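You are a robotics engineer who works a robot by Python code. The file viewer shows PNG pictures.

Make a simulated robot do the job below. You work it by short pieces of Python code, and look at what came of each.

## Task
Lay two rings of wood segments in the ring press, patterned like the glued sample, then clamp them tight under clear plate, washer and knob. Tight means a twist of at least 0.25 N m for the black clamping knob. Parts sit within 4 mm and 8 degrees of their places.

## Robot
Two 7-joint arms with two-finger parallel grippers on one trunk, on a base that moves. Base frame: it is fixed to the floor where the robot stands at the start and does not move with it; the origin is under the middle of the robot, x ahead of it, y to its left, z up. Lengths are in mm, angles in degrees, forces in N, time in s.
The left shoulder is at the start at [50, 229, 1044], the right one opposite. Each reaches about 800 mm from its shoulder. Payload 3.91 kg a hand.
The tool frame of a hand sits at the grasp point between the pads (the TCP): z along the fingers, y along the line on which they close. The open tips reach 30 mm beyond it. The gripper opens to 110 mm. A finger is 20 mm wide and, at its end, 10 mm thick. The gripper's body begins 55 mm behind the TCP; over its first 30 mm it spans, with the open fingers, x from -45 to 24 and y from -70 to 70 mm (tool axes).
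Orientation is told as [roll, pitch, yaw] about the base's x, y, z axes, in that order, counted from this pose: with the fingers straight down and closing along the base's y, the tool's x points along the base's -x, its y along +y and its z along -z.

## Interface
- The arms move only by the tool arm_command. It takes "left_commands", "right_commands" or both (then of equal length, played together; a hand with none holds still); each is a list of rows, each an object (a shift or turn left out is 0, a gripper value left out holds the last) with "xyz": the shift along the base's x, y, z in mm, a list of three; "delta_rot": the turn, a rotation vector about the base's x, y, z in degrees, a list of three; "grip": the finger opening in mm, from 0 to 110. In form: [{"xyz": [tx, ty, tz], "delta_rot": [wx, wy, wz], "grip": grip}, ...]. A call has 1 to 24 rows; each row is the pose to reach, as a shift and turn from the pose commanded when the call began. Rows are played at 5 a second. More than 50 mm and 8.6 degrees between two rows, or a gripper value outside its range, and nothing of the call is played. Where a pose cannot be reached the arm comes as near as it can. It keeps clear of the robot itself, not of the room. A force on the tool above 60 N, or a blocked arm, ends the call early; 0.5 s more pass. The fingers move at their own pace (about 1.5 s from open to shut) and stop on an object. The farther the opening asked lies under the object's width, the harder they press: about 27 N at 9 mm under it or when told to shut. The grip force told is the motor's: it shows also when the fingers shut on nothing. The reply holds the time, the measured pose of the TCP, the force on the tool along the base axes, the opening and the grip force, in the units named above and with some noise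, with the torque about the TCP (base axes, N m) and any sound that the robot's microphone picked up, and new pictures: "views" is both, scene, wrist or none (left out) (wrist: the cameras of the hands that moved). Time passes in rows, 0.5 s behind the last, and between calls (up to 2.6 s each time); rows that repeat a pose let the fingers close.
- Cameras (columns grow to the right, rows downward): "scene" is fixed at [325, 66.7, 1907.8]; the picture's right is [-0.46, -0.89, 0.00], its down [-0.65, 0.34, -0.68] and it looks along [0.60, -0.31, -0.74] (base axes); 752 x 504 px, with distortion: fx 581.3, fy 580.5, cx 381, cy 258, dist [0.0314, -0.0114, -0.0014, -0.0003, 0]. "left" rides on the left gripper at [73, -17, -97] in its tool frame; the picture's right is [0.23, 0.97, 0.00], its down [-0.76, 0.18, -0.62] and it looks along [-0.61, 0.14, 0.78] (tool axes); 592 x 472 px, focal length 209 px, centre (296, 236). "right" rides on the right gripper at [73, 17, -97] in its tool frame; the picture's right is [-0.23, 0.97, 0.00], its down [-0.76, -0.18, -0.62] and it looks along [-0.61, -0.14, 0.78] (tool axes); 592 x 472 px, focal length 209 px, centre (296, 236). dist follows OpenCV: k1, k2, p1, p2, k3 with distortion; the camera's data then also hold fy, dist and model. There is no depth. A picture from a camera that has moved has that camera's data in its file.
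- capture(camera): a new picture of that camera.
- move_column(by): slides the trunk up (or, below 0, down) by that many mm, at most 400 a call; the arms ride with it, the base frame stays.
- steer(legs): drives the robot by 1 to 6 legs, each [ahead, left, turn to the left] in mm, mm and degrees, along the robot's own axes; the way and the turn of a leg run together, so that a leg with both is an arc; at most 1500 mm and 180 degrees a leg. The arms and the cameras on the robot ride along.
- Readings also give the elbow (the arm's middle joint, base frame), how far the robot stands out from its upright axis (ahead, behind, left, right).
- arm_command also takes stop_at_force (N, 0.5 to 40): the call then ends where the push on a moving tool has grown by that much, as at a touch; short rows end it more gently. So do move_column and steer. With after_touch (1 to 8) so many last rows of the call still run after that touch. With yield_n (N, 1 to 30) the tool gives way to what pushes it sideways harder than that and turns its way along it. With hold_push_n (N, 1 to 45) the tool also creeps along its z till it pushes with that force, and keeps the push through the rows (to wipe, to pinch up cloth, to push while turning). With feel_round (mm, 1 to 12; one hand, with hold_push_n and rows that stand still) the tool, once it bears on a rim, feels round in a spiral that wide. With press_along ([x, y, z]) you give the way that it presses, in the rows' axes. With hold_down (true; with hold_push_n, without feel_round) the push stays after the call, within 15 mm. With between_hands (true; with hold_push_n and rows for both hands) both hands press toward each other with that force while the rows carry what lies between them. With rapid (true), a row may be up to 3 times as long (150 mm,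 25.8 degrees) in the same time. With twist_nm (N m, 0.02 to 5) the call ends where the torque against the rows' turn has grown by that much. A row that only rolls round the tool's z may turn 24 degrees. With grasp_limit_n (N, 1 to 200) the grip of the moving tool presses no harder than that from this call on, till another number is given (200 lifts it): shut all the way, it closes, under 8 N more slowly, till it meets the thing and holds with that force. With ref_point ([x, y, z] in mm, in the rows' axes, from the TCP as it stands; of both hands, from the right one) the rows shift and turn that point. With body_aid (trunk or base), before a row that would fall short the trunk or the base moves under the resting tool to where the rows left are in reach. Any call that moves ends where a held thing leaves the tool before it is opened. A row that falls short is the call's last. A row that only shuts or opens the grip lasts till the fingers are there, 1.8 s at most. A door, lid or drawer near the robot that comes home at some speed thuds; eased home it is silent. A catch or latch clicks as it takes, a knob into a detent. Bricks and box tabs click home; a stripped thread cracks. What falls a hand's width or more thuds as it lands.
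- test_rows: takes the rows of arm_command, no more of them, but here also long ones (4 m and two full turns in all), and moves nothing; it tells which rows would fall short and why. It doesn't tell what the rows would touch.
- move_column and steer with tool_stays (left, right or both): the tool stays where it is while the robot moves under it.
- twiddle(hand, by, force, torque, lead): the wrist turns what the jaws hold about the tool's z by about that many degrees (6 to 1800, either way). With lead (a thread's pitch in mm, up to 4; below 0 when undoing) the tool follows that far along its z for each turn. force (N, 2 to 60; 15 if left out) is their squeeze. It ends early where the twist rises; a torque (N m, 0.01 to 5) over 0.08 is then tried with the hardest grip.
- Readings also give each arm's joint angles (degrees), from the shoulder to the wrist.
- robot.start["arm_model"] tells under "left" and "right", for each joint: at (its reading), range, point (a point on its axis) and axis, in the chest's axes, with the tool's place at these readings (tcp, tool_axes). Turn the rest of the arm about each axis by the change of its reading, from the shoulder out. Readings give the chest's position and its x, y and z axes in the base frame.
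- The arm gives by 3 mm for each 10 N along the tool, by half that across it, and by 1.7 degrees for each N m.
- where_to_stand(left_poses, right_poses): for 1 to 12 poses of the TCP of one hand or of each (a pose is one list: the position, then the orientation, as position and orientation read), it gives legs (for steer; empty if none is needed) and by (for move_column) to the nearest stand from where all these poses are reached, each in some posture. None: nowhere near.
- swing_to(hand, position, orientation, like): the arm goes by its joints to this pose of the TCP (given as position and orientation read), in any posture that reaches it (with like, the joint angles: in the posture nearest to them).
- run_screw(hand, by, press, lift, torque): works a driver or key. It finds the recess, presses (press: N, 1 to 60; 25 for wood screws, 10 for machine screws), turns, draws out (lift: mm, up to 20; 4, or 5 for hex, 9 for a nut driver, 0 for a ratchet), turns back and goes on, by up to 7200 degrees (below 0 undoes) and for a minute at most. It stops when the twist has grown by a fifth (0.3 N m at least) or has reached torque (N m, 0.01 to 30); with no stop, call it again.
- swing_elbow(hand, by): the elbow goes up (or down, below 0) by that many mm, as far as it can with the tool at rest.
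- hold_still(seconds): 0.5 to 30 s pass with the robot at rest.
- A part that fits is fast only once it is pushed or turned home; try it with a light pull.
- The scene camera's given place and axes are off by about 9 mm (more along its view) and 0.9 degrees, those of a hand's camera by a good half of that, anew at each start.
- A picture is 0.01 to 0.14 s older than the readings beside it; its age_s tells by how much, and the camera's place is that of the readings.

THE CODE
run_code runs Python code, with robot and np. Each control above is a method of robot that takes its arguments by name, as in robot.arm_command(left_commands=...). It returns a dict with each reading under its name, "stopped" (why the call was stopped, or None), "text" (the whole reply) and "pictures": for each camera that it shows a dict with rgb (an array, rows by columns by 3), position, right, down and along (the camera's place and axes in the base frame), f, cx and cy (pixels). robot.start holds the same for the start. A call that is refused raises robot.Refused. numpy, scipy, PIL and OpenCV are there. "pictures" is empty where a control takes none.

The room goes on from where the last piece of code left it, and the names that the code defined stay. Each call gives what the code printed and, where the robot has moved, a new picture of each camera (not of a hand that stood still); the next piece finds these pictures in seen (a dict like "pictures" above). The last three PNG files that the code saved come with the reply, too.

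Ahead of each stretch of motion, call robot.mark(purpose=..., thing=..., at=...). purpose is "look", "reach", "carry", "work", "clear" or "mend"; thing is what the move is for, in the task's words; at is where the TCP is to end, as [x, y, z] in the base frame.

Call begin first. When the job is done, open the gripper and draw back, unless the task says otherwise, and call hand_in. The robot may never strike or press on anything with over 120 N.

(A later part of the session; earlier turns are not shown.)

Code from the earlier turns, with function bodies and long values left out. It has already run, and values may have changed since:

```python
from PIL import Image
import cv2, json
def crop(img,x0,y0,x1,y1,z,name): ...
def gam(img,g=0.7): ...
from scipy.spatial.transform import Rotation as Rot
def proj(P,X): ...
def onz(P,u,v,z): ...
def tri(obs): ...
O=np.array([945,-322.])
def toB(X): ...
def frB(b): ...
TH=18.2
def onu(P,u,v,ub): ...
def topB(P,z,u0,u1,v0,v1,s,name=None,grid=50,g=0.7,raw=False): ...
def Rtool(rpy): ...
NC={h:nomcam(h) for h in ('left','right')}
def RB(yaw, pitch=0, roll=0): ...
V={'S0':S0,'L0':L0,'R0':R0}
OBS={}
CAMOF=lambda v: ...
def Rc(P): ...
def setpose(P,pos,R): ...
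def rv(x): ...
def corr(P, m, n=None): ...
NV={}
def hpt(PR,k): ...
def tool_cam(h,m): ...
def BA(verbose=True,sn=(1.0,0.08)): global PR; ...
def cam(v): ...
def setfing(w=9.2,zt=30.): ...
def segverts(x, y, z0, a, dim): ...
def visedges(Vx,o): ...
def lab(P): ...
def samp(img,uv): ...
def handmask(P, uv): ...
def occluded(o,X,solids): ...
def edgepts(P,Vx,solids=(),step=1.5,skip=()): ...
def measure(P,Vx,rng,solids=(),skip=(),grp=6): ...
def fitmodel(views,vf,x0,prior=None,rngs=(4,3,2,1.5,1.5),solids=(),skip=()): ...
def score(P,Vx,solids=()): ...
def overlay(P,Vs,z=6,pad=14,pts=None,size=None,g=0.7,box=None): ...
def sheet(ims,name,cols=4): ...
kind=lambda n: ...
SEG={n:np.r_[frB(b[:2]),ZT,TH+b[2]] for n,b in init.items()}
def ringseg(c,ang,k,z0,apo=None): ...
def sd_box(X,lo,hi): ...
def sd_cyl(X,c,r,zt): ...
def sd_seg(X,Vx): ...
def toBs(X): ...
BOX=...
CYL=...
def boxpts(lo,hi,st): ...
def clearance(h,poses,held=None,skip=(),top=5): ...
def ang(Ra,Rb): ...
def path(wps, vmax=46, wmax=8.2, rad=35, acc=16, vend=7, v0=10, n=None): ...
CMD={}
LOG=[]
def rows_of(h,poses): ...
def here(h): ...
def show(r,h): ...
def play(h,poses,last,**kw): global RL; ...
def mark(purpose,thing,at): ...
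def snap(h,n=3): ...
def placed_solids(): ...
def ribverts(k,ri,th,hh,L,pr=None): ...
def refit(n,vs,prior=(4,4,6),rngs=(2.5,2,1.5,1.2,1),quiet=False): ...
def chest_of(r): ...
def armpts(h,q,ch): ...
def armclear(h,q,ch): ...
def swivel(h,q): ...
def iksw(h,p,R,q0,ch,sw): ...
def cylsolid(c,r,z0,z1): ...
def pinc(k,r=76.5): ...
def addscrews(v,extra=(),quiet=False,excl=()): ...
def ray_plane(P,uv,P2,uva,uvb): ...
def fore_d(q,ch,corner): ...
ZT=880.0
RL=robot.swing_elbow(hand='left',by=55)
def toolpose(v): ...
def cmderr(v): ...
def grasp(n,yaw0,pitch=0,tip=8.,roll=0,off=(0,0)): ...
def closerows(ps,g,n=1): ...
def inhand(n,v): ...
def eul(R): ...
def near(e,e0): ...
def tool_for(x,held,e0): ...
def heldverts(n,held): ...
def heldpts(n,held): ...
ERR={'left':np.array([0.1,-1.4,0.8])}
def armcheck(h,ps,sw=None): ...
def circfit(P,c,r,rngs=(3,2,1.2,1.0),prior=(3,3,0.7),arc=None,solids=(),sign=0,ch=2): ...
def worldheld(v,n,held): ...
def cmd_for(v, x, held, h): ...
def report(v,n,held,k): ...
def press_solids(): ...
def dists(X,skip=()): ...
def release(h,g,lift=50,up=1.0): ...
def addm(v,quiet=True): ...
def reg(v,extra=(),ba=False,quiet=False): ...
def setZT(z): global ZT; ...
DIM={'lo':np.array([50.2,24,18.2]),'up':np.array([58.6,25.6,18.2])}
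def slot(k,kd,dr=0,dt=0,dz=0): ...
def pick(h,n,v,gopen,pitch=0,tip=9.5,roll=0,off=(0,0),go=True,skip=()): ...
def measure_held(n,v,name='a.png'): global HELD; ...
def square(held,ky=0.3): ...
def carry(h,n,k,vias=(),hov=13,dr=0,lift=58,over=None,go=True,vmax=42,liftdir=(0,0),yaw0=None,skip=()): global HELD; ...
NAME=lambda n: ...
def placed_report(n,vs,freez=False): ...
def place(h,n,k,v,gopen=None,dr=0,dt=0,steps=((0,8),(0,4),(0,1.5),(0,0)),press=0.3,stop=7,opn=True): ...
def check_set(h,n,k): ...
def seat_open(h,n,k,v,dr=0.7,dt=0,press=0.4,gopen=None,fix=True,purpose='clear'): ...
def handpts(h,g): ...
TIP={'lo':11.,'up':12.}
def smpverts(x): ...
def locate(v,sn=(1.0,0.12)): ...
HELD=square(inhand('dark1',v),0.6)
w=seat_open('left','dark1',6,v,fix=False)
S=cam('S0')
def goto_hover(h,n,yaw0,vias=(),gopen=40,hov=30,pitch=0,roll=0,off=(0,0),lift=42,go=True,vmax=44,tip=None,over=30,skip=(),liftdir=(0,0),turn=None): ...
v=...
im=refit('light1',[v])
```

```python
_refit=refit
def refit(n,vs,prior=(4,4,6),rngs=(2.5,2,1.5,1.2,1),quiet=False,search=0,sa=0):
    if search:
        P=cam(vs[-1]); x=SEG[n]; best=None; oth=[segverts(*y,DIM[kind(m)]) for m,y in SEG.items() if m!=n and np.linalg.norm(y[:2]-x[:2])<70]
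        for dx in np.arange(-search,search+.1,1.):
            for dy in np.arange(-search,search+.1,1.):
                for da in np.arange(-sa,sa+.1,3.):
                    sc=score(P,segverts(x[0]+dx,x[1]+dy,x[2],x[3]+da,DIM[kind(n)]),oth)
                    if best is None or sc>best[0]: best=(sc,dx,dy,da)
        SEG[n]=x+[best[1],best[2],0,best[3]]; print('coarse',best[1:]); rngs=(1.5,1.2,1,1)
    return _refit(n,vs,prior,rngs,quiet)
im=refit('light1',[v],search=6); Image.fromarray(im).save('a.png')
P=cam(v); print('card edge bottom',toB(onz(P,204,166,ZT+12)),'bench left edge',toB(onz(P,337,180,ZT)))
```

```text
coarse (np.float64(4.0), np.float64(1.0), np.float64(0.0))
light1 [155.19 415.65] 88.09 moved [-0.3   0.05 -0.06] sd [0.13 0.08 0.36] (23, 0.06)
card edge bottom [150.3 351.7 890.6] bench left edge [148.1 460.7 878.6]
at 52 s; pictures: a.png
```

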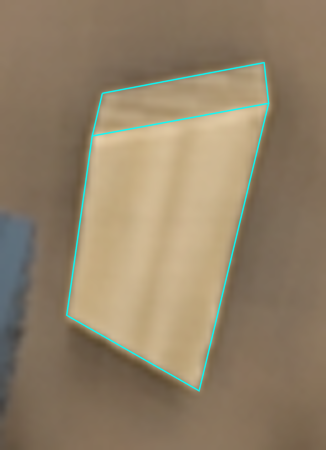

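```python
def fuse(v):
    # no landmarks: average the camera reading, the TCP reading and the commanded pose
    h=CAMOF(v); NV[v]=np.zeros(6); p,R=toolpose(v); c=V[v]['cmd']['p']
    est=(p+np.array(V[v]['read'][h+'_position'])+(c+ERR[h])*1.5)/3.5; NV[v][:3]=est-p
def reg(v,extra=(),ba=False,quiet=False):
    NV.pop(v,None); addscrews(v,extra,quiet=True); locate(v); addscrews(v,extra,quiet=True); r=locate(v)
    if r is None: fuse(v)
    if ba: BA(1)
    if not quiet:
        with np.printoptions(precision=2): print(v,[n for w,n in OBS if w==v],r,'cmderr',*cmderr(v))
def measure_held(n,v,name='a.png',search=2):
    global HELD
    reg(v); p,R=toolpose(v); x=SEG[n]; G=p+R@[0,0,25]; y=R[:2,1]/np.linalg.norm(R[:2,1]); x[:2]+=y*((G[:2]-x[:2])@y)
    im=refit(n,[v],prior=(3,3,4),search=search); raw=inhand(n,v); HELD=square(raw,0.6)
    with np.printoptions(precision=2): print('held',raw[0],'rot',Rot.from_matrix(raw[1]).as_euler('ZYX',degrees=True))
    Image.fromarray(im).save(name)
reg(v); refit('light1',[v])
v=pick('left','light1',v,46,tip=11,off=(0,7))
measure_held('light1',v)
```

```text
L22 [] None cmderr [-0.08 -0.55 -0.07] [0.08 0.08 0.22]
light1 [155.09 415.54] 88.07 moved [-0.06 -0.14 -0.01] sd [0.13 0.09 0.35] (23, 0.07)
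4 [('light1', (4.0, 3)), ('bench', (8.7, 3)), ('card', (14.4, 2)), ('cardfoot', (36.2, 3)), ('board', (44.0, 2))] ('arm', {'fore': ('card', 33), 'elbow': ('card', 255), 'upper': ('card', 266)}, 'ikerr', 0, 'q end', array([ 108.,  114., -126.,   97.,   80.,  -71.,   29.]), 'sw', 82)
t 53.7 stop None B [154.8 422.3 919.3] d [-0.5 -1.  -0.1] rpy [ 0.1 -0.2 -2.3] F [-0.4, -0.3, -0.1] open 22.7 gf 26.3 q [99.9, 112.7, -121.9, 97.6, 82.5, -68.1, 30.2] elbow [ -91.4  557.9 1224. ] chest z 1252.3
   >> left joints allow a turn about the tool's z of: [200.0, -140.0]
view L23
L23 [] None cmderr [-0.2  -1.14 -0.25] [ 0.13 -0.02 -0.09]
coarse (np.float64(0.0), np.float64(0.0), np.float64(0.0))
light1 [155.5 421.7] 87.23 moved [ 0.26 -0.29 -0.84] sd [0.12 0.12 0.45] (22, 0.13)
held [-0.45 -0.38 40.53] rot [  90.54   -0.12 -179.95]
at 54 s; pictures: scene, left, a.png
```

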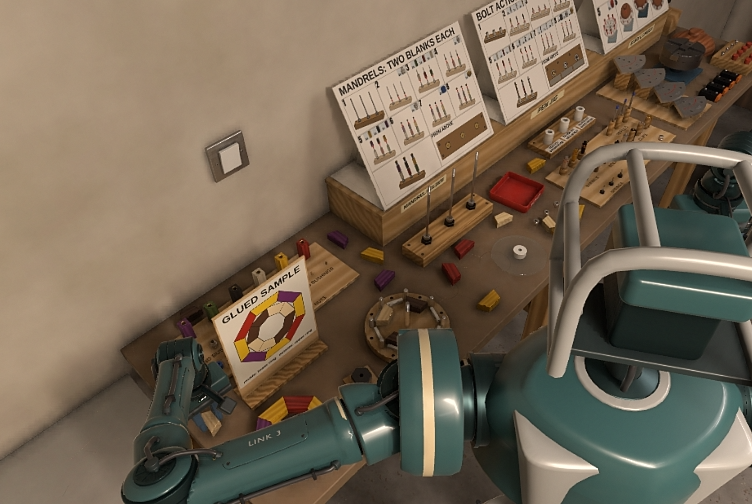

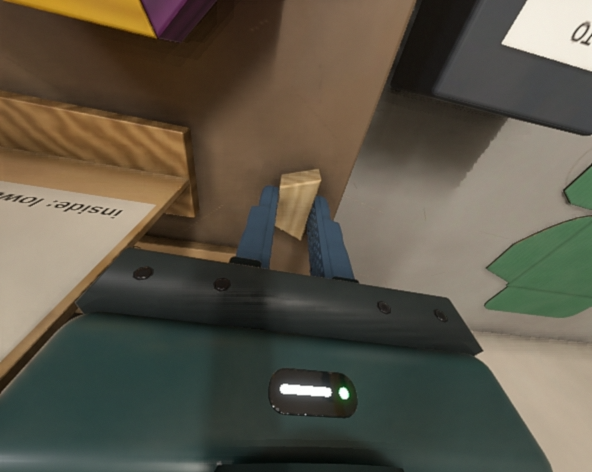

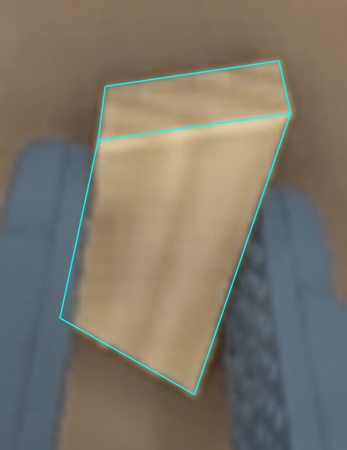

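```python
ERR['left']=np.array([0.0,-1.6,0.2])
vias=[(62,425,992),(50,320,1000),(50,140,998)]
carry('left','light1',1,vias=vias,hov=21,dr=2.5,lift=55,go=False)
q0=RL['left_joint angles']; ch=chest_of(RL)
pt,et=tool_for(slot(1,'lo'),HELD,[0,0,0])
for sw in(70,80,90,100):
    q,er=iksw('left',pt,RB(*et),[95,50,-120,110,80,-65,80],ch,sw); print(sw,toB(armpts('left',q,ch)[3]),armclear('left',q,ch))
print([round(swivel('left',r['left_joint angles'])) for h_,c,r in LOG])
```

```text
16 to yaw [-22.5   0.1   0. ] [('dark2', (3.1, 15)), ('pins', (3.4, 15)), ('light2', (3.9, 15)), ('card', (12.4, 2)), ('press', (21.9, 15))] ('arm', {'fore': ('card', 33), 'elbow': ('card', 53), 'upper': ('card', 71)}, 'ikerr', 0, 'q end', array([  92.,   59., -112.,  112.,   83.,  -71.,   77.]), 'sw', 77)
70 [  83.6  311.5 1264.3] {'fore': ('card', 52), 'elbow': ('card', 65), 'upper': ('card', 83)}
80 [  80.4  328.3 1226.4] {'fore': ('card', 49), 'elbow': ('card', 35), 'upper': ('card', 53)}
90 [  72.3  339.8 1187.2] {'fore': ('card', 47), 'elbow': ('card', 18), 'upper': ('card', 36)}
100 [  59.5  345.7 1148. ] {'fore': ('card', 51), 'elbow': ('card', 21), 'upper': ('card', 39)}
[67, 67, 52, 65, 64, 64, 68, 68, 68, 68, 66, 66, 71, 70, 70, 79, 73, 76, 76, 76, 82, 77]
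at 54 s; pictures: none, as the robot has not moved
```

```python
v=carry('left','light1',1,vias=vias,hov=21,dr=2.5,lift=55)
V[v]['held']=worldheld(v,'light1',HELD)
i1=placed_report('dark2',[v]); i3=placed_report('light2',[v]); i4=placed_report('dark3',[v]); placed_report('dark1',[v]); i2=overlay(cam(v),[worldheld(v,'light1',HELD)],size=450,pad=12); sheet([i1,i2,i3,i4],'a.png',2)
```

```text
16 to yaw [-22.5   0.1   0. ] [('dark2', (3.1, 15)), ('pins', (3.4, 15)), ('light2', (3.9, 15)), ('card', (12.4, 2)), ('press', (21.9, 15))] ('arm', {'fore': ('card', 33), 'elbow': ('card', 53), 'upper': ('card', 71)}, 'ikerr', 0, 'q end', array([  92.,   59., -112.,  112.,   83.,  -71.,   77.]), 'sw', 77)
t 57.5 stop None B [ 54.2  48.1 958.2] d [ 1.  -1.3  0.2] rpy [  0.4   0.1 -22.6] F [-1.0, 0.3, -0.7] open 22.7 gf 27.5 q [93.0, 57.8, -114.1, 111.6, 83.3, -69.7, 77.1] elbow [  79.6  325.6 1256.2] chest z 1255.6
   >> left joints allow a turn about the tool's z of: [250.0, -90.0]
view L24
L24 ['h0', 'h1', 'h2', 'h3', 'h4', 'h5', 'h7'] (array([0.26, 0.27, 0.19]), 0.1) cmderr [-0.28 -1.92 -0.23] [ 0.23  0.   -0.1 ]
light1 dr,dt,dz [ 2.32  0.27 20.57] rot [ 0.02 -0.22 -0.1 ] cmderr [-0.28 -1.92 -0.23]
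dark2 slot 2 dr,dt,dz,da [ 0.17  0.36  0.   -0.39] sd [0.12 0.12 0.01 0.55] (29, 0.07)
light2 slot 0 dr,dt,dz,da [ 0.83 -0.88  0.    1.02] sd [0.6  0.4  0.01 1.58] (8, 0.05)
dark3 slot 3 dr,dt,dz,da [-0.58  1.02 -0.    0.18] sd [0.06 0.08 0.01 0.24] (45, 0.11)
dark1 slot 6 dr,dt,dz,da [ 0.41  0.49 -0.    0.18] sd [0.14 0.2  0.01 0.76] (23, 0.06)
at 57 s; pictures: scene, left, a.png
```

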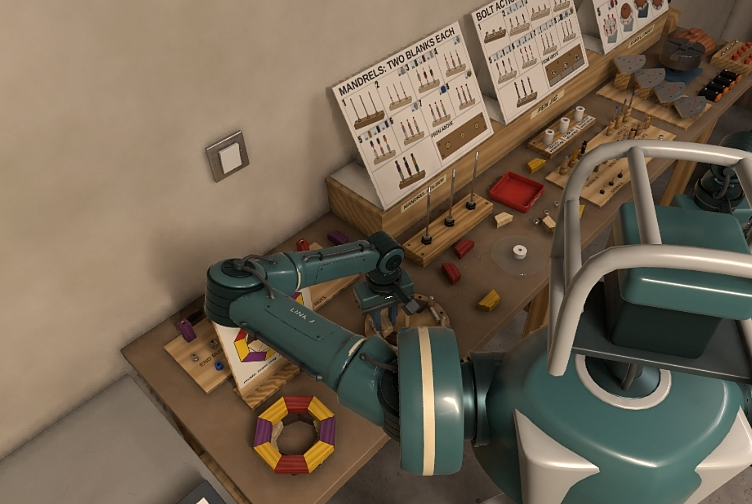

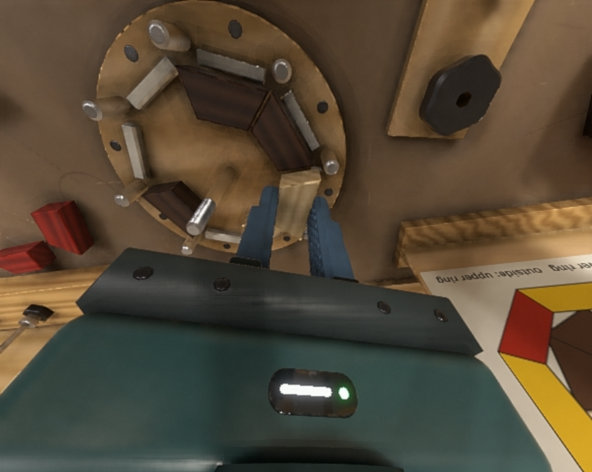

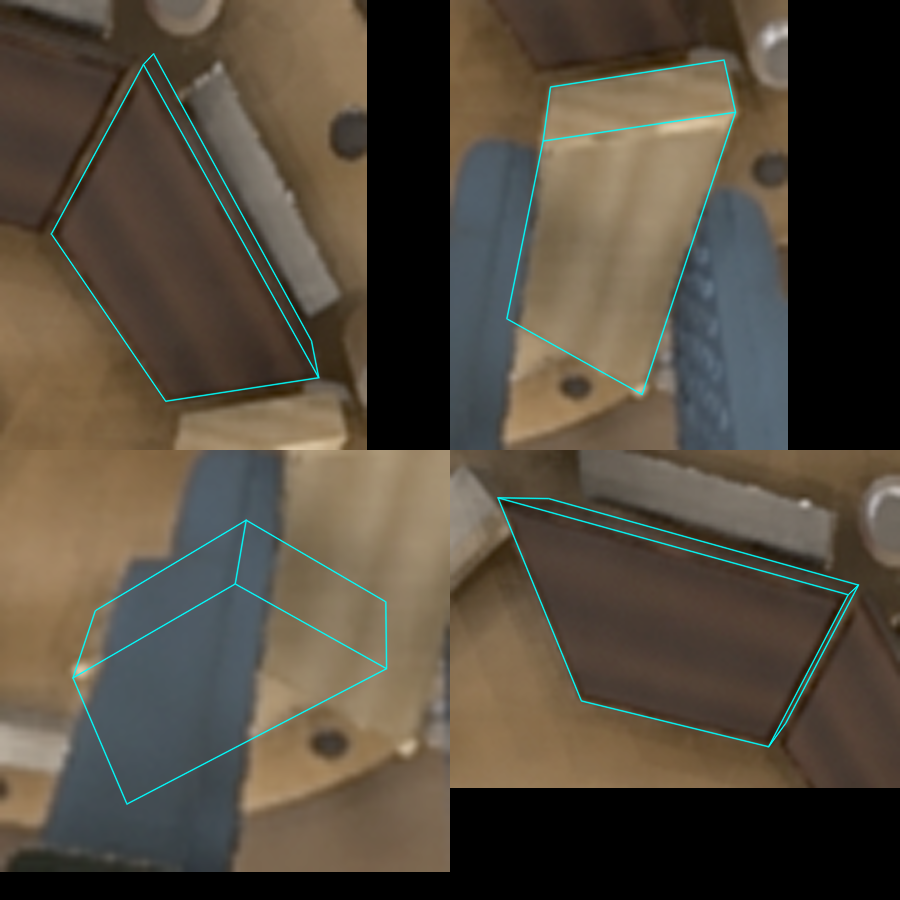

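```python
SEG['light2']=slot(0,'lo',dr=-0.15,dt=0.05)
r=place('left','light1',1,v,dt=0.1,steps=((2.6,16),(2.5,11.5),(1.6,8.5),(0.8,6),(0.6,3),(0.6,1.2),(0.6,0)),opn=False,press=0.6)
v=check_set('left','light1',1)
i1=placed_report('dark2',[v]); i2=overlay(cam(v),[worldheld(v,'light1',HELD)],size=600,pad=25); sheet([i1,i2],'a.png')
```

```text
t 59.2 stop None B [ 52.4  46.7 937.7] d [-0.3 -1.6  0.8] rpy [ -0.4  -0.2 -22.5] F [0.3, -0.7, 1.9] open 22.7 gf 27.3 q [90.2, 57.1, -114.6, 110.4, 81.0, -66.7, 77.5] elbow [  79.9  323.1 1246.2] chest z 1255.6
   >> left joints allow a turn about the tool's z of: [250.0, -90.0]
view L25
L25 ['h0', 'h1', 'h2', 'h3', 'h4', 'h5'] (array([0.25, 0.24, 0.19]), 0.25) cmderr [-0.7  -1.56  1.1 ] [-0.28 -0.17 -0.19]
light1 dr,dt,dz [0.57 0.41 0.73] rot [-0.2   0.49 -0.09] cmderr [-0.7  -1.56  1.1 ]
dark2 slot 2 dr,dt,dz,da [ 0.15  0.52 -0.   -0.41] sd [0.09 0.08 0.01 0.35] (31, 0.06)
at 59 s; pictures: scene, left, a.png
```

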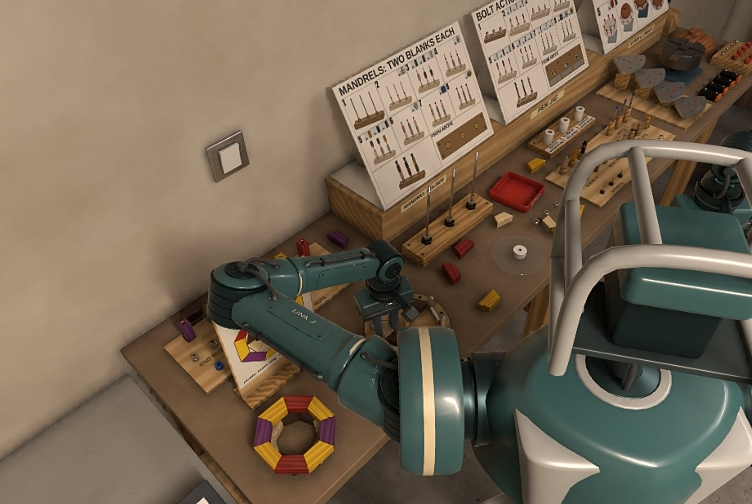

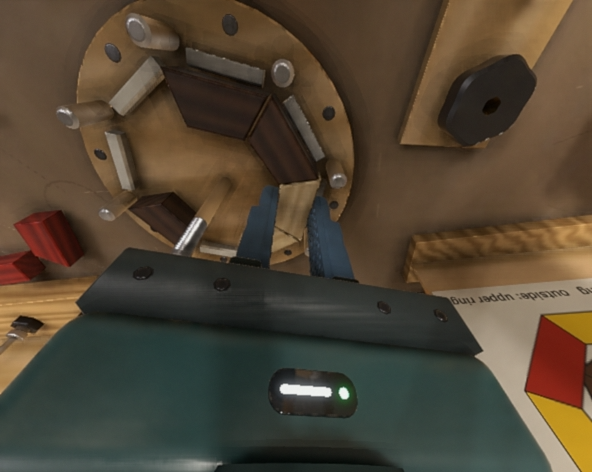

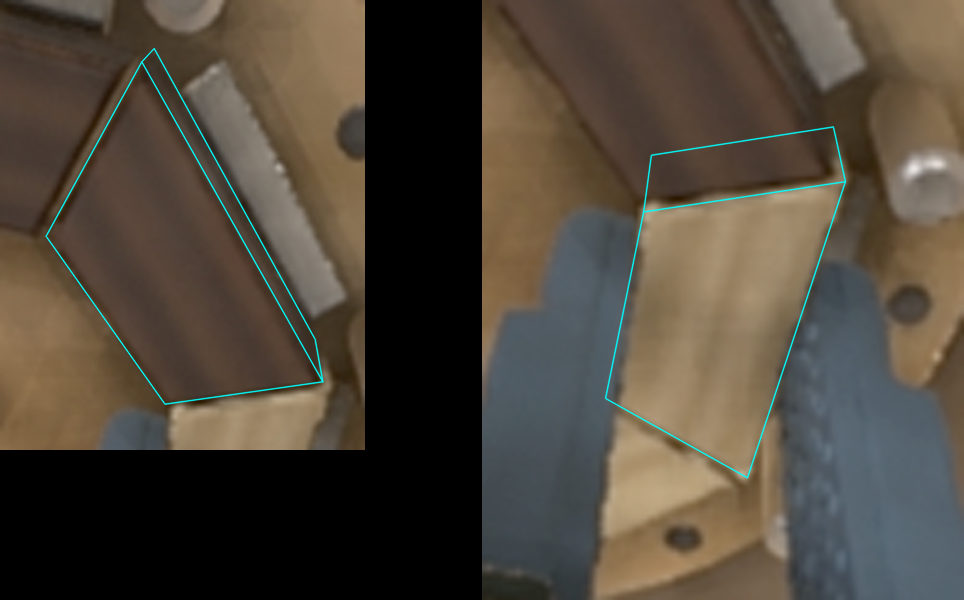

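```python
w=seat_open('left','light1',1,v,fix=False)
placed_report('light1',[w])
ims=[]
for vv,box in[('L9',(0,0,200,220)),('L7',(0,0,200,220)),('L13',(392,0,592,220)),('L19',(392,0,592,220))]:
    P=cam(vv); x0,y0,x1,y1=box; im=cv2.resize(gam(P['rgb'][y0:y1,x0:x1],0.5),None,fx=3,fy=3,interpolation=cv2.INTER_CUBIC)
    ch=chest_of(V[vv]['read'])
    for z,col in[(860,(255,255,0)),(700,(0,255,0)),(550,(0,255,255)),(100,(255,0,255))]:
        for r_ in(233,):
            a=np.radians(np.arange(0,360,4)); X=np.c_[ch[0][0]+r_*np.cos(a),ch[0][1]+r_*np.sin(a),np.full(len(a),z)]
            ok=(X-P['position'])@P['along']>30
            for q in (proj(P,X[ok])-[x0,y0])*3:
                if abs(q).max()<5000: cv2.circle(im,(int(q[0]),int(q[1])),2,col,-1)
    ims.append(im); print(vv,toB(P['position']))
sheet(ims,'a.png',2)
```

```text
t 59.7 stop None B [ 53.2  49.2 937.5] d [-0.3  1.1  0.6] rpy [ -0.4  -0.2 -22.5] F [-0.2, 0.2, -0.5] open 33.1 gf 0.1 q [90.1, 57.2, -114.7, 110.3, 80.9, -66.6, 77.4] elbow [  79.9  323.1 1246.2] chest z 1255.5
   >> left joints allow a turn about the tool's z of: [250.0, -90.0]
view L26
L26 ['h0', 'h2', 'h3', 'h4', 'h5'] (array([0.24, 0.23, 0.19]), 0.09) cmderr [-0.3  -0.26 -1.11] [-0.2  -0.04 -0.14]
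light1 slot 1 dr,dt,dz,da [ 0.48  0.87  0.   -0.38] sd [0.14 0.08 0.01 0.38] (23, 0.1)
L9 [   0.9   92.1 1049.9]
L7 [  -1.4  -70.3 1047.6]
L13 [ -47.9    5.  1055.2]
L19 [ -11.6  -89.8 1049. ]
at 60 s; pictures: scene, left, a.png
```

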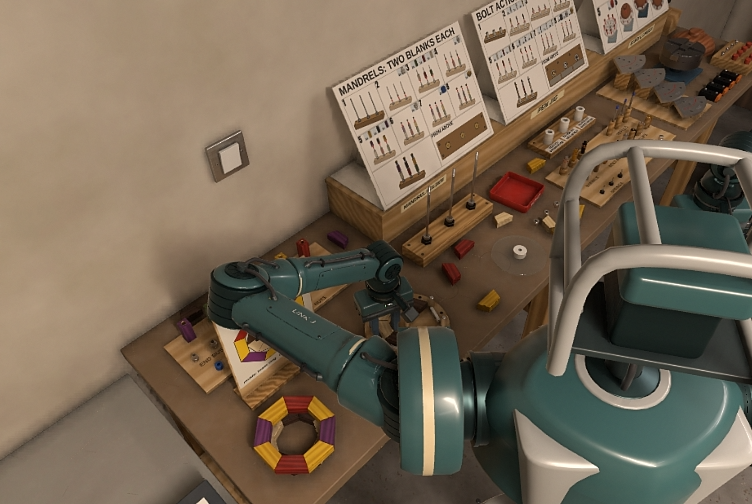

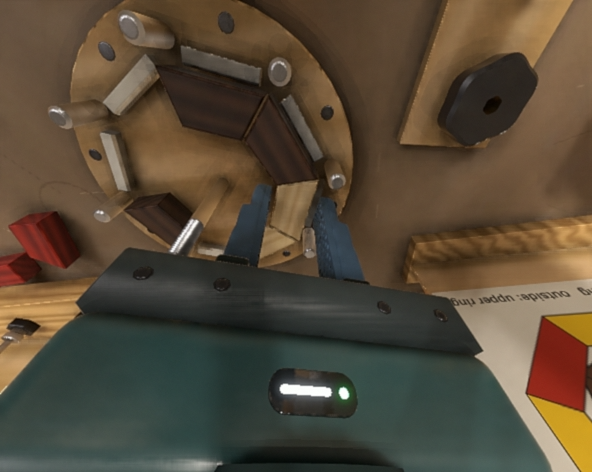

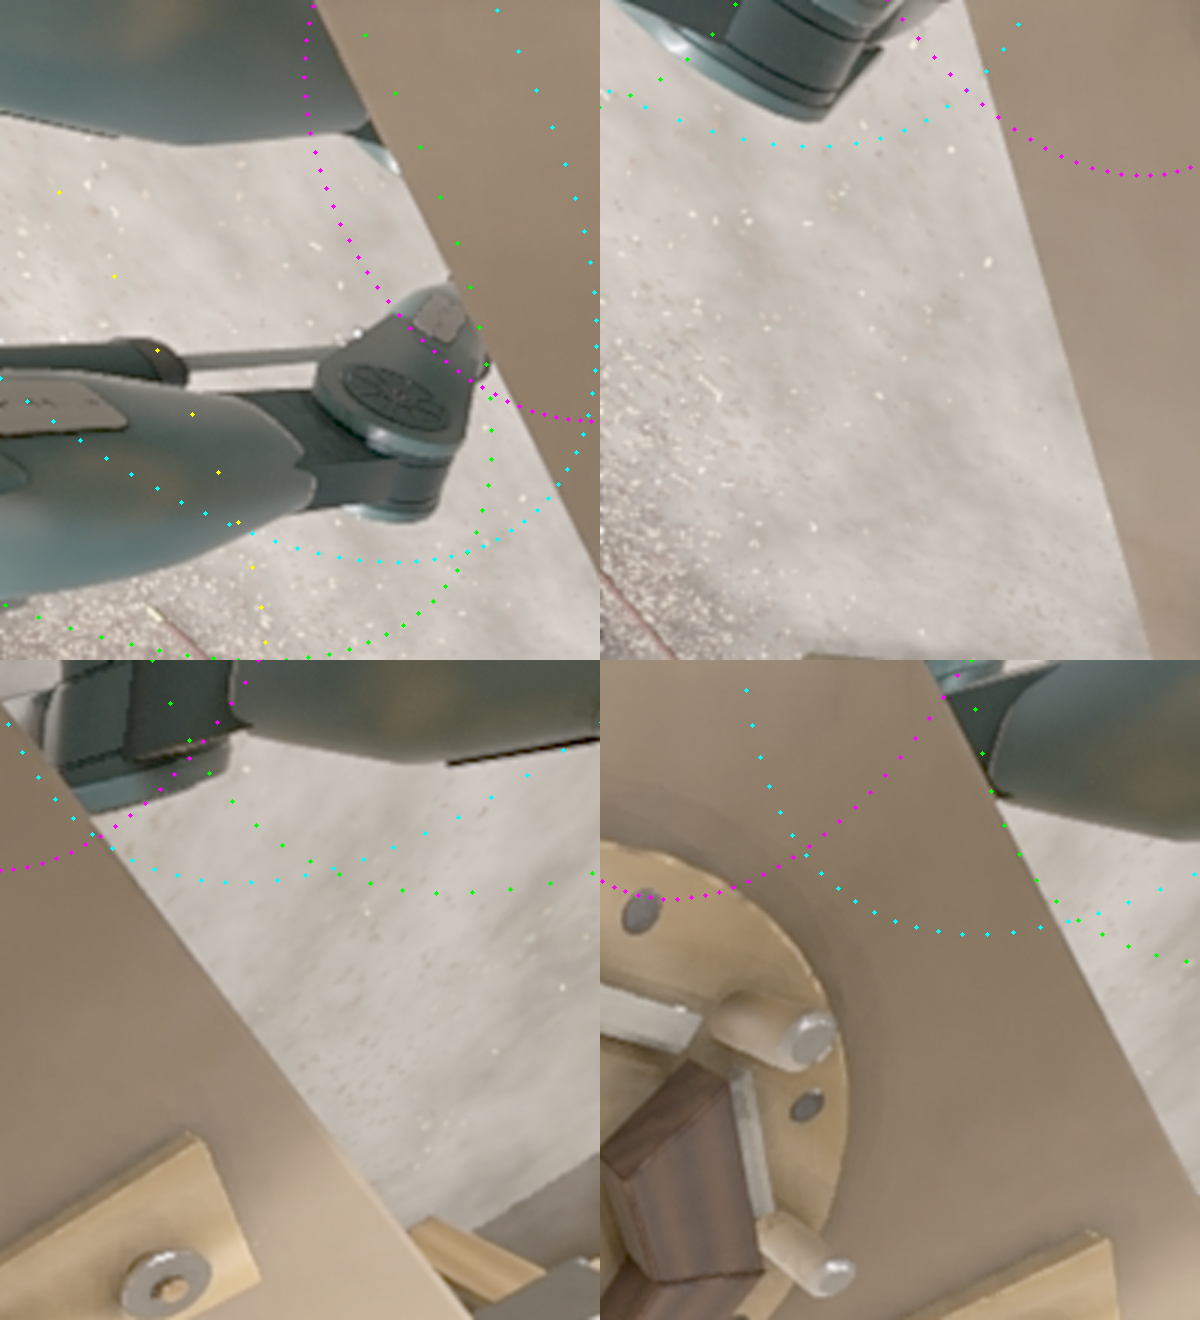

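```python
BA(0); S=cam('S0'); Lc=cam('L1')
for nm,a,b in [('green top',(150+415/7,240+458/7),(440+573/5,1077/5)),('black top',(150+595/7,240+338/7),(440+403/5,1132/5)),('white top',(150+758/7,240+224/7),(440+245/5,1187/5))]:
    X,e=tri([(S,*a),(Lc,*b)]); print(nm,toB(X),e)
print('purple top',toB(onz(S,150+235/7,240+581/7,941)))
print('wall/bench line',[toB(onz(S,165+a/20,295+b/20,ZT)) for a,b in[(20,490),(400,258),(720,30)]])
print('bench back edge in L2',toB(onz(cam('L2'),500,272,ZT)))
print('board back edge',toB(onz(S,165+700/20,295+530/20,ZT+10)))
print('dark4 top corners',[toB(onz(S,165+a/20,295+b/20,ZT+18.2)) for a,b in[(305,365),(595,222),(738,298),(490,430)]])
im=topB(S,ZT+18.2,330,450,240,380,8,None,grid=20,g=0.5); im2=topB(cam('L1'),ZT,330,470,0,300,3,None,grid=20,g=0.5); sheet([im,im2],'a.png')
for i,vv in enumerate([338,273.5,209,144,80,16]): CYL['blank%d'%i]=((349,vv),13,943)
ch=(chest_of(RL)[0]+np.r_[frB([85,0])-O,0],chest_of(RL)[1]); q=RL['left_joint angles']
for b,pt in[((150,450,1010),0),((260,430,1020),8),((380,305,1000),14),((388,305,915),14)]:
    for sw in(60,80):
        q,er=iksw('left',frB(b),RB(-8,pt),[95,100,-115,80,85,-70,30],ch,sw); print(b,sw,q.round(),er,toB(armpts('left',q,ch)[3]),armclear('left',q,ch))
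```

```text
green top [354.1 276.  938.6] [array([-0.2, -0.6]), array([-0.1, -0.6])]
black top [351.7 210.6 939.6] [array([-0. , -0.1]), array([-0. , -0.1])]
white top [353.6 145.8 938.6] [array([0. , 0.1]), array([0. , 0.1])]
purple top [349.7 340.8 941. ]
wall/bench line [array([438.2, 347.9, 878.6]), array([436.1, 300.8, 878.6]), array([438.3, 257. , 878.6])]
bench back edge in L2 [465.8 103.5 878.6]
board back edge [371.  301.6 888.6]
dark4 top corners [array([414.9, 320.9, 896.8]), array([409.1, 287.7, 896.8]), array([388.5, 282.8, 896.8]), array([392.5, 311.9, 896.8])]
(150, 450, 1010) 60 [ 60. 131. -91. 119.  97. -59.  23.] 0.0 [ -82.7  566.1 1351. ] {'fore': ('card', 72), 'elbow': ('card', 307), 'upper': ('card', 255)}
(150, 450, 1010) 80 [ 85. 133. -99. 119.  87. -77.  23.] 0.0 [-109.5  585.1 1269.6] {'fore': ('card', 72), 'elbow': ('card', 300), 'upper': ('card', 252)}
(260, 430, 1020) 60 [ 49. 118. -78. 103. 100. -55.  22.] 0.0 [ -11.   544.1 1343.6] {'fore': ('card', 89), 'elbow': ('card', 249), 'upper': ('card', 227)}
(260, 430, 1020) 80 [ 83. 118. -95. 103.  87. -71.  23.] 0.0 [ -29.2  565.6 1270.1] {'fore': ('card', 87), 'elbow': ('card', 235), 'upper': ('card', 219)}
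(380, 305, 1000) 60 [ 133.   89. -147.   83.   85.  -64.   33.] 0.0 [  94.6  478.1 1255.6] {'fore': ('wall', 62), 'elbow': ('card', 106), 'upper': ('card', 119)}
(380, 305, 1000) 80 [  93.   89. -106.   83.   84.  -65.   33.] 0.0 [  93.8  478.9 1251.2] {'fore': ('card', 61), 'elbow': ('card', 104), 'upper': ('card', 117)}
(388, 305, 915) 60 [ 102.   80. -137.   74.   94.  -46.   32.] 0.0 [ 121.2  441.8 1255.9] {'fore': ('card', 41), 'elbow': ('card', 74), 'upper': ('card', 90)}
(388, 305, 915) 80 [ 28.  80. -47.  74.  79. -58.  31.] 0.0 [ 103.   460.5 1203.5] {'fore': ('card', 27), 'elbow': ('card', 62), 'upper': ('card', 79)}
at 60 s; pictures: none, as the robot has not moved
```

```python
for i,vv in enumerate([341,276,210.6,145.8,81,16]): CYL['blank%d'%i]=((353,vv),12.5,940)
BOX['wall']=((436,-3000,0),(900,3000,3000)); BOX['board']=((208,-42,800),(372,394,889))
SEG['dark4']=np.r_[frB([402,304]),ZT,TH+170]
h='left'; p0,e0,g=here(h)
ps,last=path([here(h),(p0+[0,0,48],e0,g,20),(frB([50,160,1010]),(-15,0,0),66),(frB([50,340,1015]),(-10,3,0),66),(frB([68,432,1015]),(-10,6,0),66)])
ps=[(a,b,(g if np.linalg.norm(a-p0)<45 else 66)) for a,b,c in ps]
print(len(ps),clearance(h,ps),armcheck(h,ps))
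mark('reach','dark wood segment',np.r_[SEG['dark4'][:2],ZT+40])
play(h,ps,last)
print(RL['robot x, y, heading'])
```

```text
13 [('light1', (2.3, 0)), ('dark2', (7.1, 0)), ('light2', (7.4, 0)), ('pins', (14.0, 0)), ('rod', (16.1, 0))] ('arm', {'fore': ('card', 53), 'elbow': ('card', 57), 'upper': ('card', 75)}, 'ikerr', 0, 'q end', array([ 78., 134., -97., 124.,  86., -67.,  26.]), 'sw', 75)
t 62.8 stop None B [  68.3  431.5 1016.2] d [ 0.4 -0.4  1.2] rpy [-0.2 -5.8 -9.9] F [1.1, -0.5, 0.4] open 65.8 gf 0.0 q [98.3, 136.3, -102.2, 124.0, 79.3, -82.6, 23.6] elbow [-213.1  583.6 1219.2] chest z 1252.7
   >> left joints allow a turn about the tool's z of: [190.0, -150.0]
[494.6, -312.0, -27.0]
at 63 s; pictures: scene, left
```

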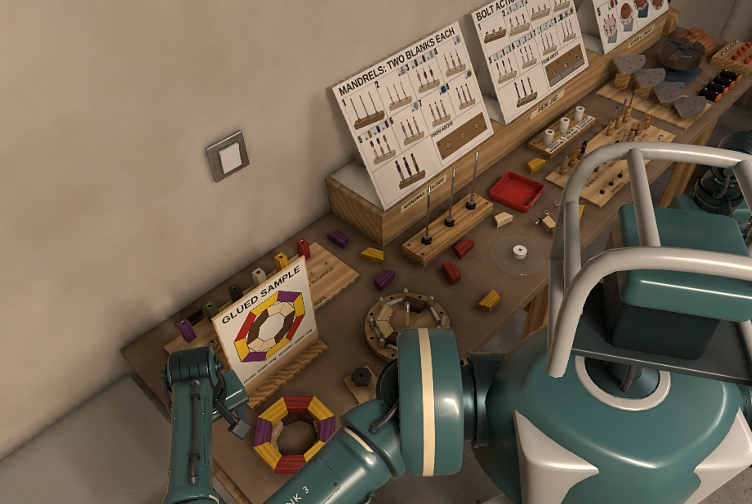

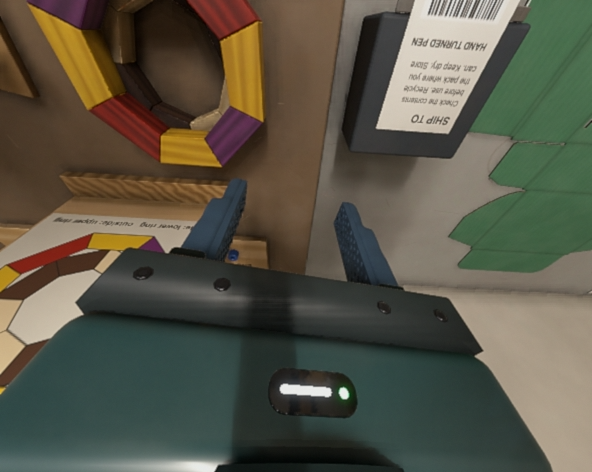

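```python
def after_steer(r):
    global RL
    RL=r
    for h in('left','right'):
        p=np.array(r[h+'_position']); o=r[h+'_orientation']; e=eul(Rtool(o))
        P=r['pictures'].get(h) or robot.capture(camera=h)['pictures'][h]
        R=Rc(P)@Rc(NC[h]).T; p2=P['position']-R@NC[h]['position']; e2=near(eul(R),e)
        CMD[h]['p']=(p+p2)/2; CMD[h]['e']=near((e+e2)/2,CMD[h]['e']); ERR[h]=np.zeros(3); print(h,toB(CMD[h]['p']),CMD[h]['e'],p-p2)
    print('robot',toB(r['chest position']),np.degrees(np.arctan2(r['chest axes'][0][1],r['chest axes'][0][0]))-TH,r['stopped'])
r=robot.steer(legs=[[44.5,72.8,0]]); print(r['text']); after_steer(r)
```

```text
t: 64.4
left_position: [947.8, 155.0, 1015.4]
left_orientation: [0.0, -6.0, 8.2]
left_ft_force: [-0.6, 0.3, 0.8]
left_torque: [-0.02, -0.01, 0.04]
left_opening: 65.8
left_gripper_force: 0.1
left_joint angles: [98.2, 136.5, -102.2, 124.2, 79.0, -82.5, 23.7]
left_elbow: [632.9, 212.7, 1218.1]
right_position: [787.0, -676.5, 1177.4]
right_orientation: [0.0, -0.1, -26.8]
right_ft_force: [0.5, 0.7, -0.7]
right_torque: [0.0, 0.0, 0.03]
right_opening: 110.4
right_gripper_force: 0.0
right_joint angles: [131.9, 61.0, -117.3, 117.7, -68.3, 90.4, -128.0]
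right_elbow: [509.1, -784.6, 1356.6]
trunk travel left (down, up): [-473.0, 30.0]
robot x, y, heading: [566.4, -265.6, -26.8]
stands out: [427.0, 295.0, 604.0, 561.0]
chest position: [569.2, -266.1, 1252.4]
chest axes: [[0.8928, -0.4504, -0.0001], [0.4504, 0.8928, -0.0002], [0.0002, 0.0001, 1.0]]
left [ 151.   452.5 1015.4] [-10.   6.  -0.] [1.3 0.  0.1]
right [-260.3 -286.4 1177. ] [-45.    0.1  -0. ] [-0.4 -2.3  0.9]
robot [-339.5  170.5 1252.4] -44.97004414680286 None
at 64 s; pictures: scene, right, left
```

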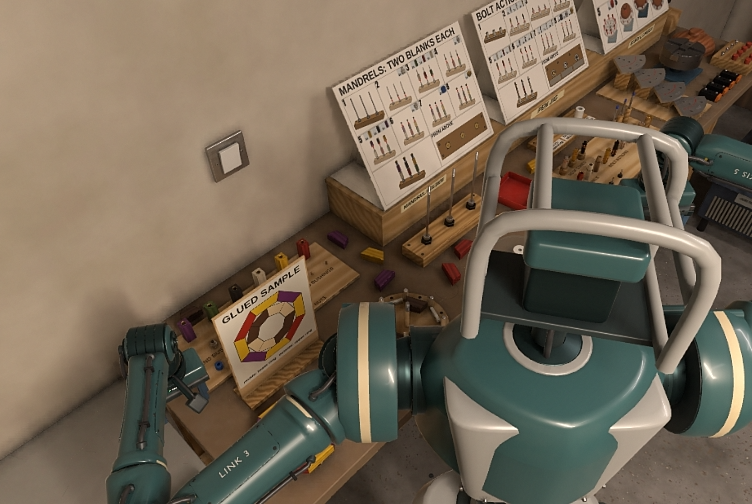

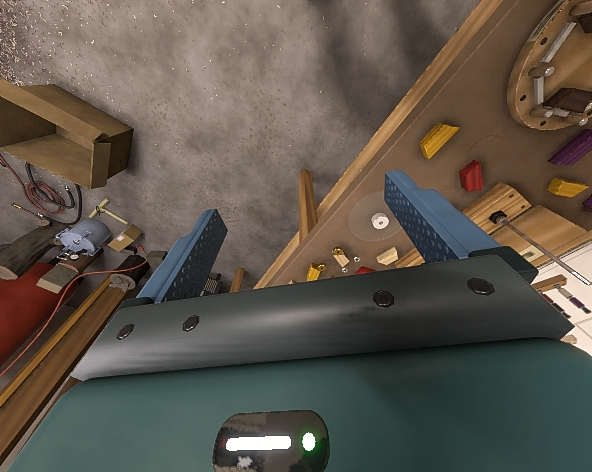

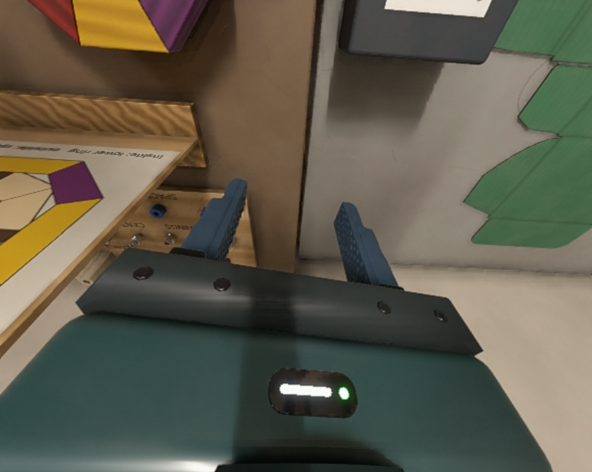

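```python
h='left'; vv=snap('right'); v=snap(h); reg(v); P=cam(v)
print('wall line',[toB(onz(P,a,b,ZT)) for a,b in[(285,273),(450,272)]])
def endgrasp(yaw,pitch,inset=3.,tip=7.):
    x=SEG['dark4']; nrm=np.array([np.cos(np.radians(x[3])),np.sin(np.radians(x[3]))]); e=np.array([yaw,pitch,0.]); R=RB(*e)
    G=np.r_[x[:2]+nrm*(12-inset),ZT+tip+5+10*np.sin(np.radians(pitch))]
    return G-R@[0,0,25],e
p,e=endgrasp(-9,13); ax=RB(*e)[:,2]
print('at grasp',toB(p),clearance(h,[(p,RB(*e),66)],top=7))
ps,last=path([here(h),(frB([300,440,1018]),(-10,11,0),66,60),(frB([368,330,1015]),(-9,13,0),66,25),(p-ax*52,e,66)],vmax=36)
print(len(ps),clearance(h,ps),armcheck(h,ps))
print(robot.test_rows(left_commands=rows_of(h,ps+[(p,RB(*e),66)]))['text'])
```

```text
view R2
view L27
L27 [] None cmderr [ 0.  0. -0.] [-0.01  0.   -0.04]
wall line [array([391.7, 443.8, 878.6]), array([361.3, 741.1, 878.6])]
at grasp [387.6 306.4 917.2] [('blank1', (1.6, 0)), ('bench', (5.2, 0)), ('board', (5.3, 0)), ('dark4', (6.7, 0)), ('wall', (7.5, 0)), ('blank0', (11.8, 0)), ('blank2', (36.9, 0))]
12 [('blank1', (1.4, 10)), ('blank0', (11.6, 11)), ('wall', (19.0, 11)), ('dark4', (40.6, 11)), ('card', (42.7, 0))] ('arm', {'fore': ('card', 41), 'elbow': ('card', 88), 'upper': ('card', 102)}, 'ikerr', 0, 'q end', array([ 10.,  80., -17.,  82.,  74., -71.,  33.]), 'sw', 92)
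every row is in reach
at 64 s; pictures: scene
```

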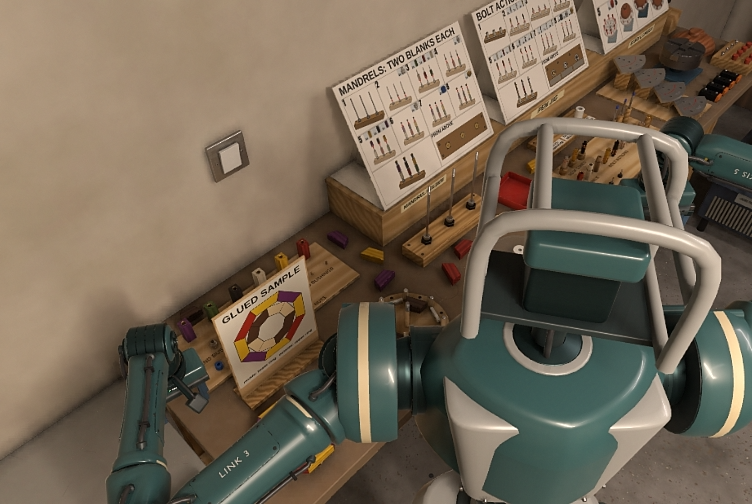

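```python
ph=frB([378,306,990])
ps,last=path([here(h),(frB([300,440,1018]),(-10,11,0),66,60),(frB([372,335,1018]),(-8,13,0),66,25),(ph,(-8,13,0),66)],vmax=36)
print(len(ps),clearance(h,ps),armcheck(h,ps))
play(h,ps,last); v=snap(h,5); reg(v)
print(swivel(h,RL['left_joint angles']),armclear(h,RL['left_joint angles'],chest_of(RL)))
crop(gam(V[v]['rgb'],0.6),190,100,410,280,6,'a.png')
```

```text
12 [('blank1', (17.5, 11)), ('wall', (17.9, 11)), ('blank0', (22.1, 11)), ('card', (42.7, 0)), ('blank2', (46.2, 11))] ('arm', {'fore': ('card', 48), 'elbow': ('card', 91), 'upper': ('card', 105)}, 'ikerr', 0, 'q end', array([ 15.,  81., -19.,  83.,  75., -74.,  34.]), 'sw', 92)
t 67.4 stop None B [378.3 306.5 989. ] d [ 0.1  0.5 -1. ] rpy [  0.  -12.9  -7.9] F [0.5, 0.0, -0.7] open 65.8 gf 0.0 q [96.8, 86.2, -111.8, 82.2, 84.9, -64.4, 35.3] elbow [ 103.1  489.  1250.9] chest z 1252.8
   >> left joints allow a turn about the tool's z of: [200.0, -130.0]
view L28
L28 [] None cmderr [ 0.04  0.08 -0.73] [-0.07  0.08  0.13]
78.1601631786889 {'fore': ('wall', 61), 'elbow': ('card', 107), 'upper': ('card', 119)}
at 67 s; pictures: scene, left, a.png
```

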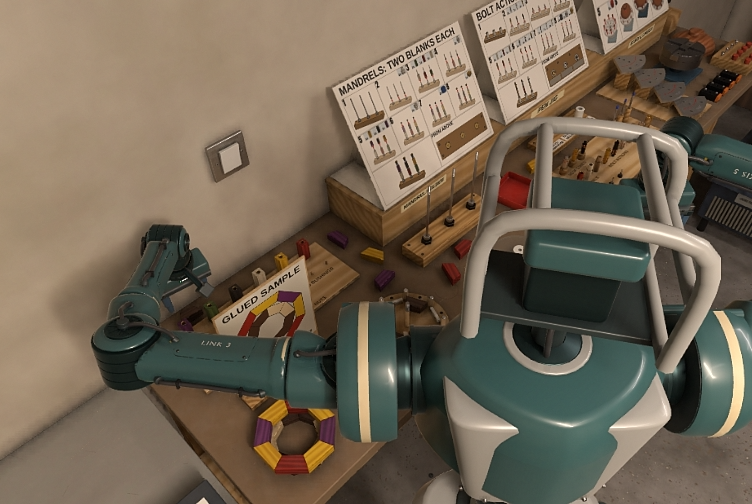

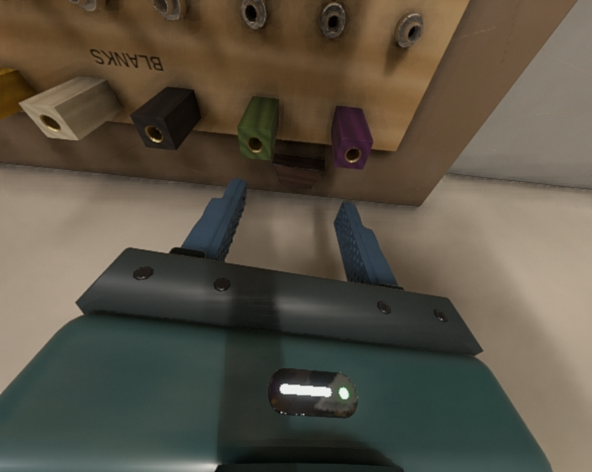

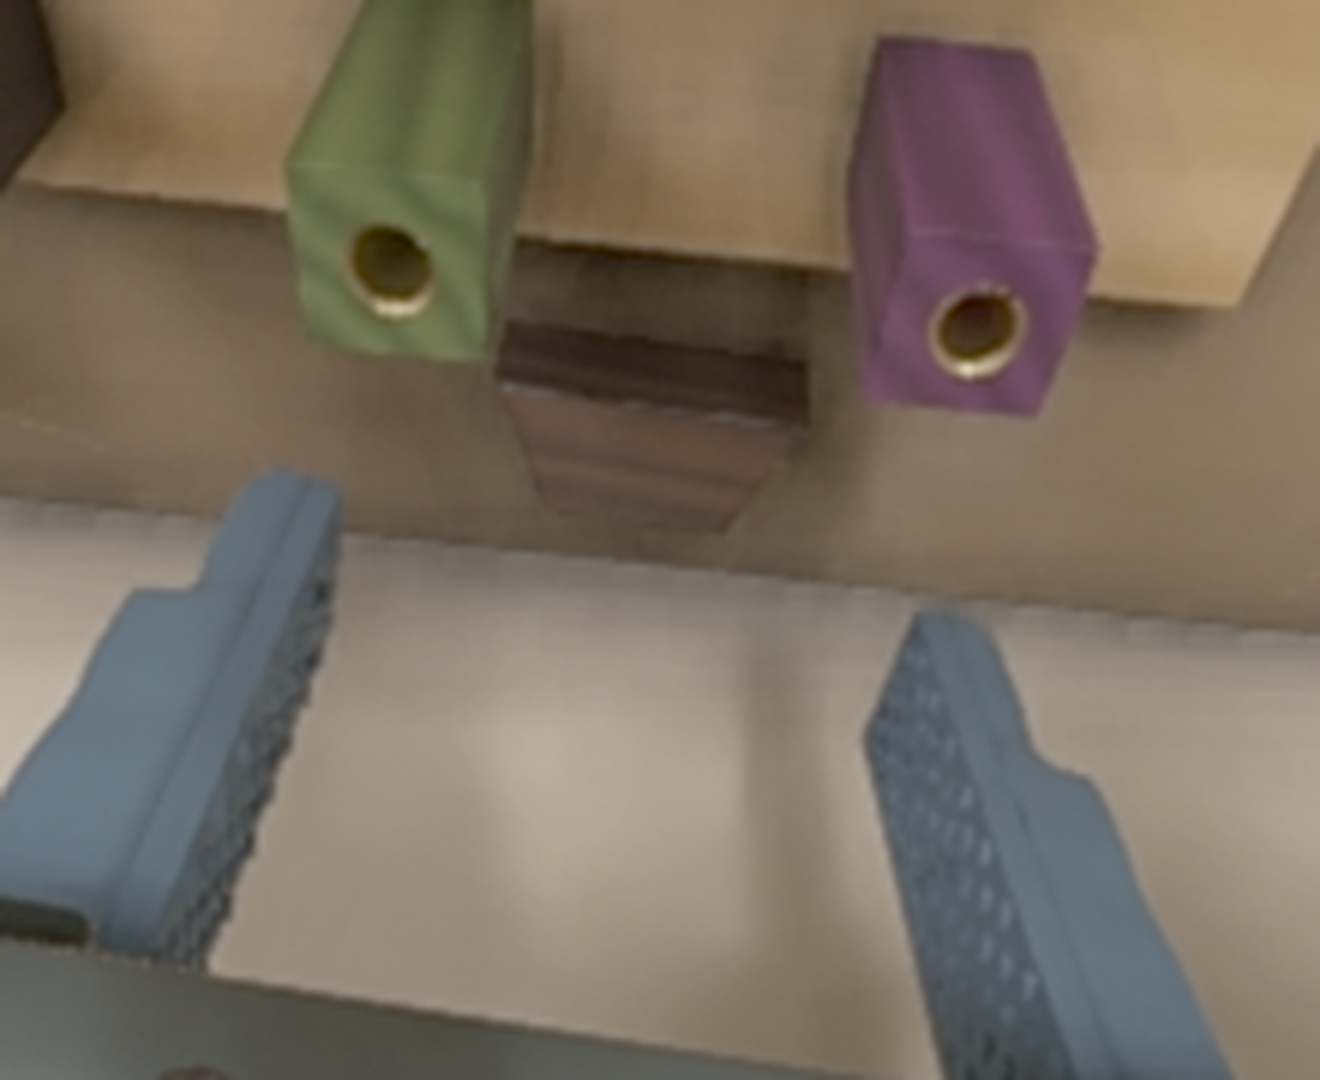

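```python
P=cam(v); U=lambda a,b:(190+a/6,100+b/6)
S=cam('S0')
for nm,a,b in[('green',(150+415/7,240+458/7),U(392,271)),('purple',(150+235/7,240+581/7),U(978,331))]:
    X,e=tri([(S,*a),(P,*b)]); print(nm,toB(X),e)
for zt in(939,):
    print('green corners',[toB(onz(P,*U(*c),zt)) for c in[(288,165),(484,178),(487,360),(305,347)]])
    print('purple corners',[toB(onz(P,*U(*c),zt)) for c in[(910,232),(1098,248),(1036,417),(868,402)]])
print('wall',[toB(onz(P,*U(*c),ZT)) for c in[(20,503),(650,563),(1300,636)]],'board edge',[toB(onz(P,*U(*c),ZT+10)) for c in[(100,193),(700,258),(1238,305)]])
print('long top corners',[toB(onz(P,*U(*c),ZT+18.2)) for c in[(497,380),(810,432)]])
c=[onz(P,*U(*c),ZT+18.2) for c in[(497,380),(810,432)]]; d=c[1]-c[0]; a=np.degrees(np.arctan2(d[1],d[0]))+90
SEG['dark4']=np.r_[(c[0]+c[1])[:2]/2-12*np.array([np.cos(np.radians(a)),np.sin(np.radians(a))]),ZT,a]
im=refit('dark4',[v],rngs=(1.5,1.2,1)); Image.fromarray(im).save('a.png')
```

```text
green [363.2 273.1 925.9] [array([-0.1,  0. ]), array([-0.3, -0.1])]
purple [353.6 340.7 938.7] [array([-0.7, -0.4]), array([-0.6, -2.5])]
green corners [array([345.6, 266. , 939. ]), array([344.6, 286.3, 939. ]), array([365.5, 286.6, 939. ]), array([366.4, 265.3, 939. ])]
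purple corners [array([345. , 331.2, 939. ]), array([344.4, 351.1, 939. ]), array([364.9, 351.5, 939. ]), array([365.4, 331.5, 939. ])]
wall [array([445.6, 188.3, 878.6]), array([444. , 310.7, 878.6]), array([445. , 442.1, 878.6])] board edge [array([377.2, 223.2, 888.6]), array([376.5, 312. , 888.6]), array([374.2, 393.1, 888.6])]
long top corners [array([395.4, 282.7, 896.8]), array([398.5, 332.7, 896.8])]
dark4 [408.56 306.94] 178.23 moved [-0.38 -0.16  1.77] sd [0.2  0.36 0.73] (22, 0.09)
at 67 s; pictures: a.png
```

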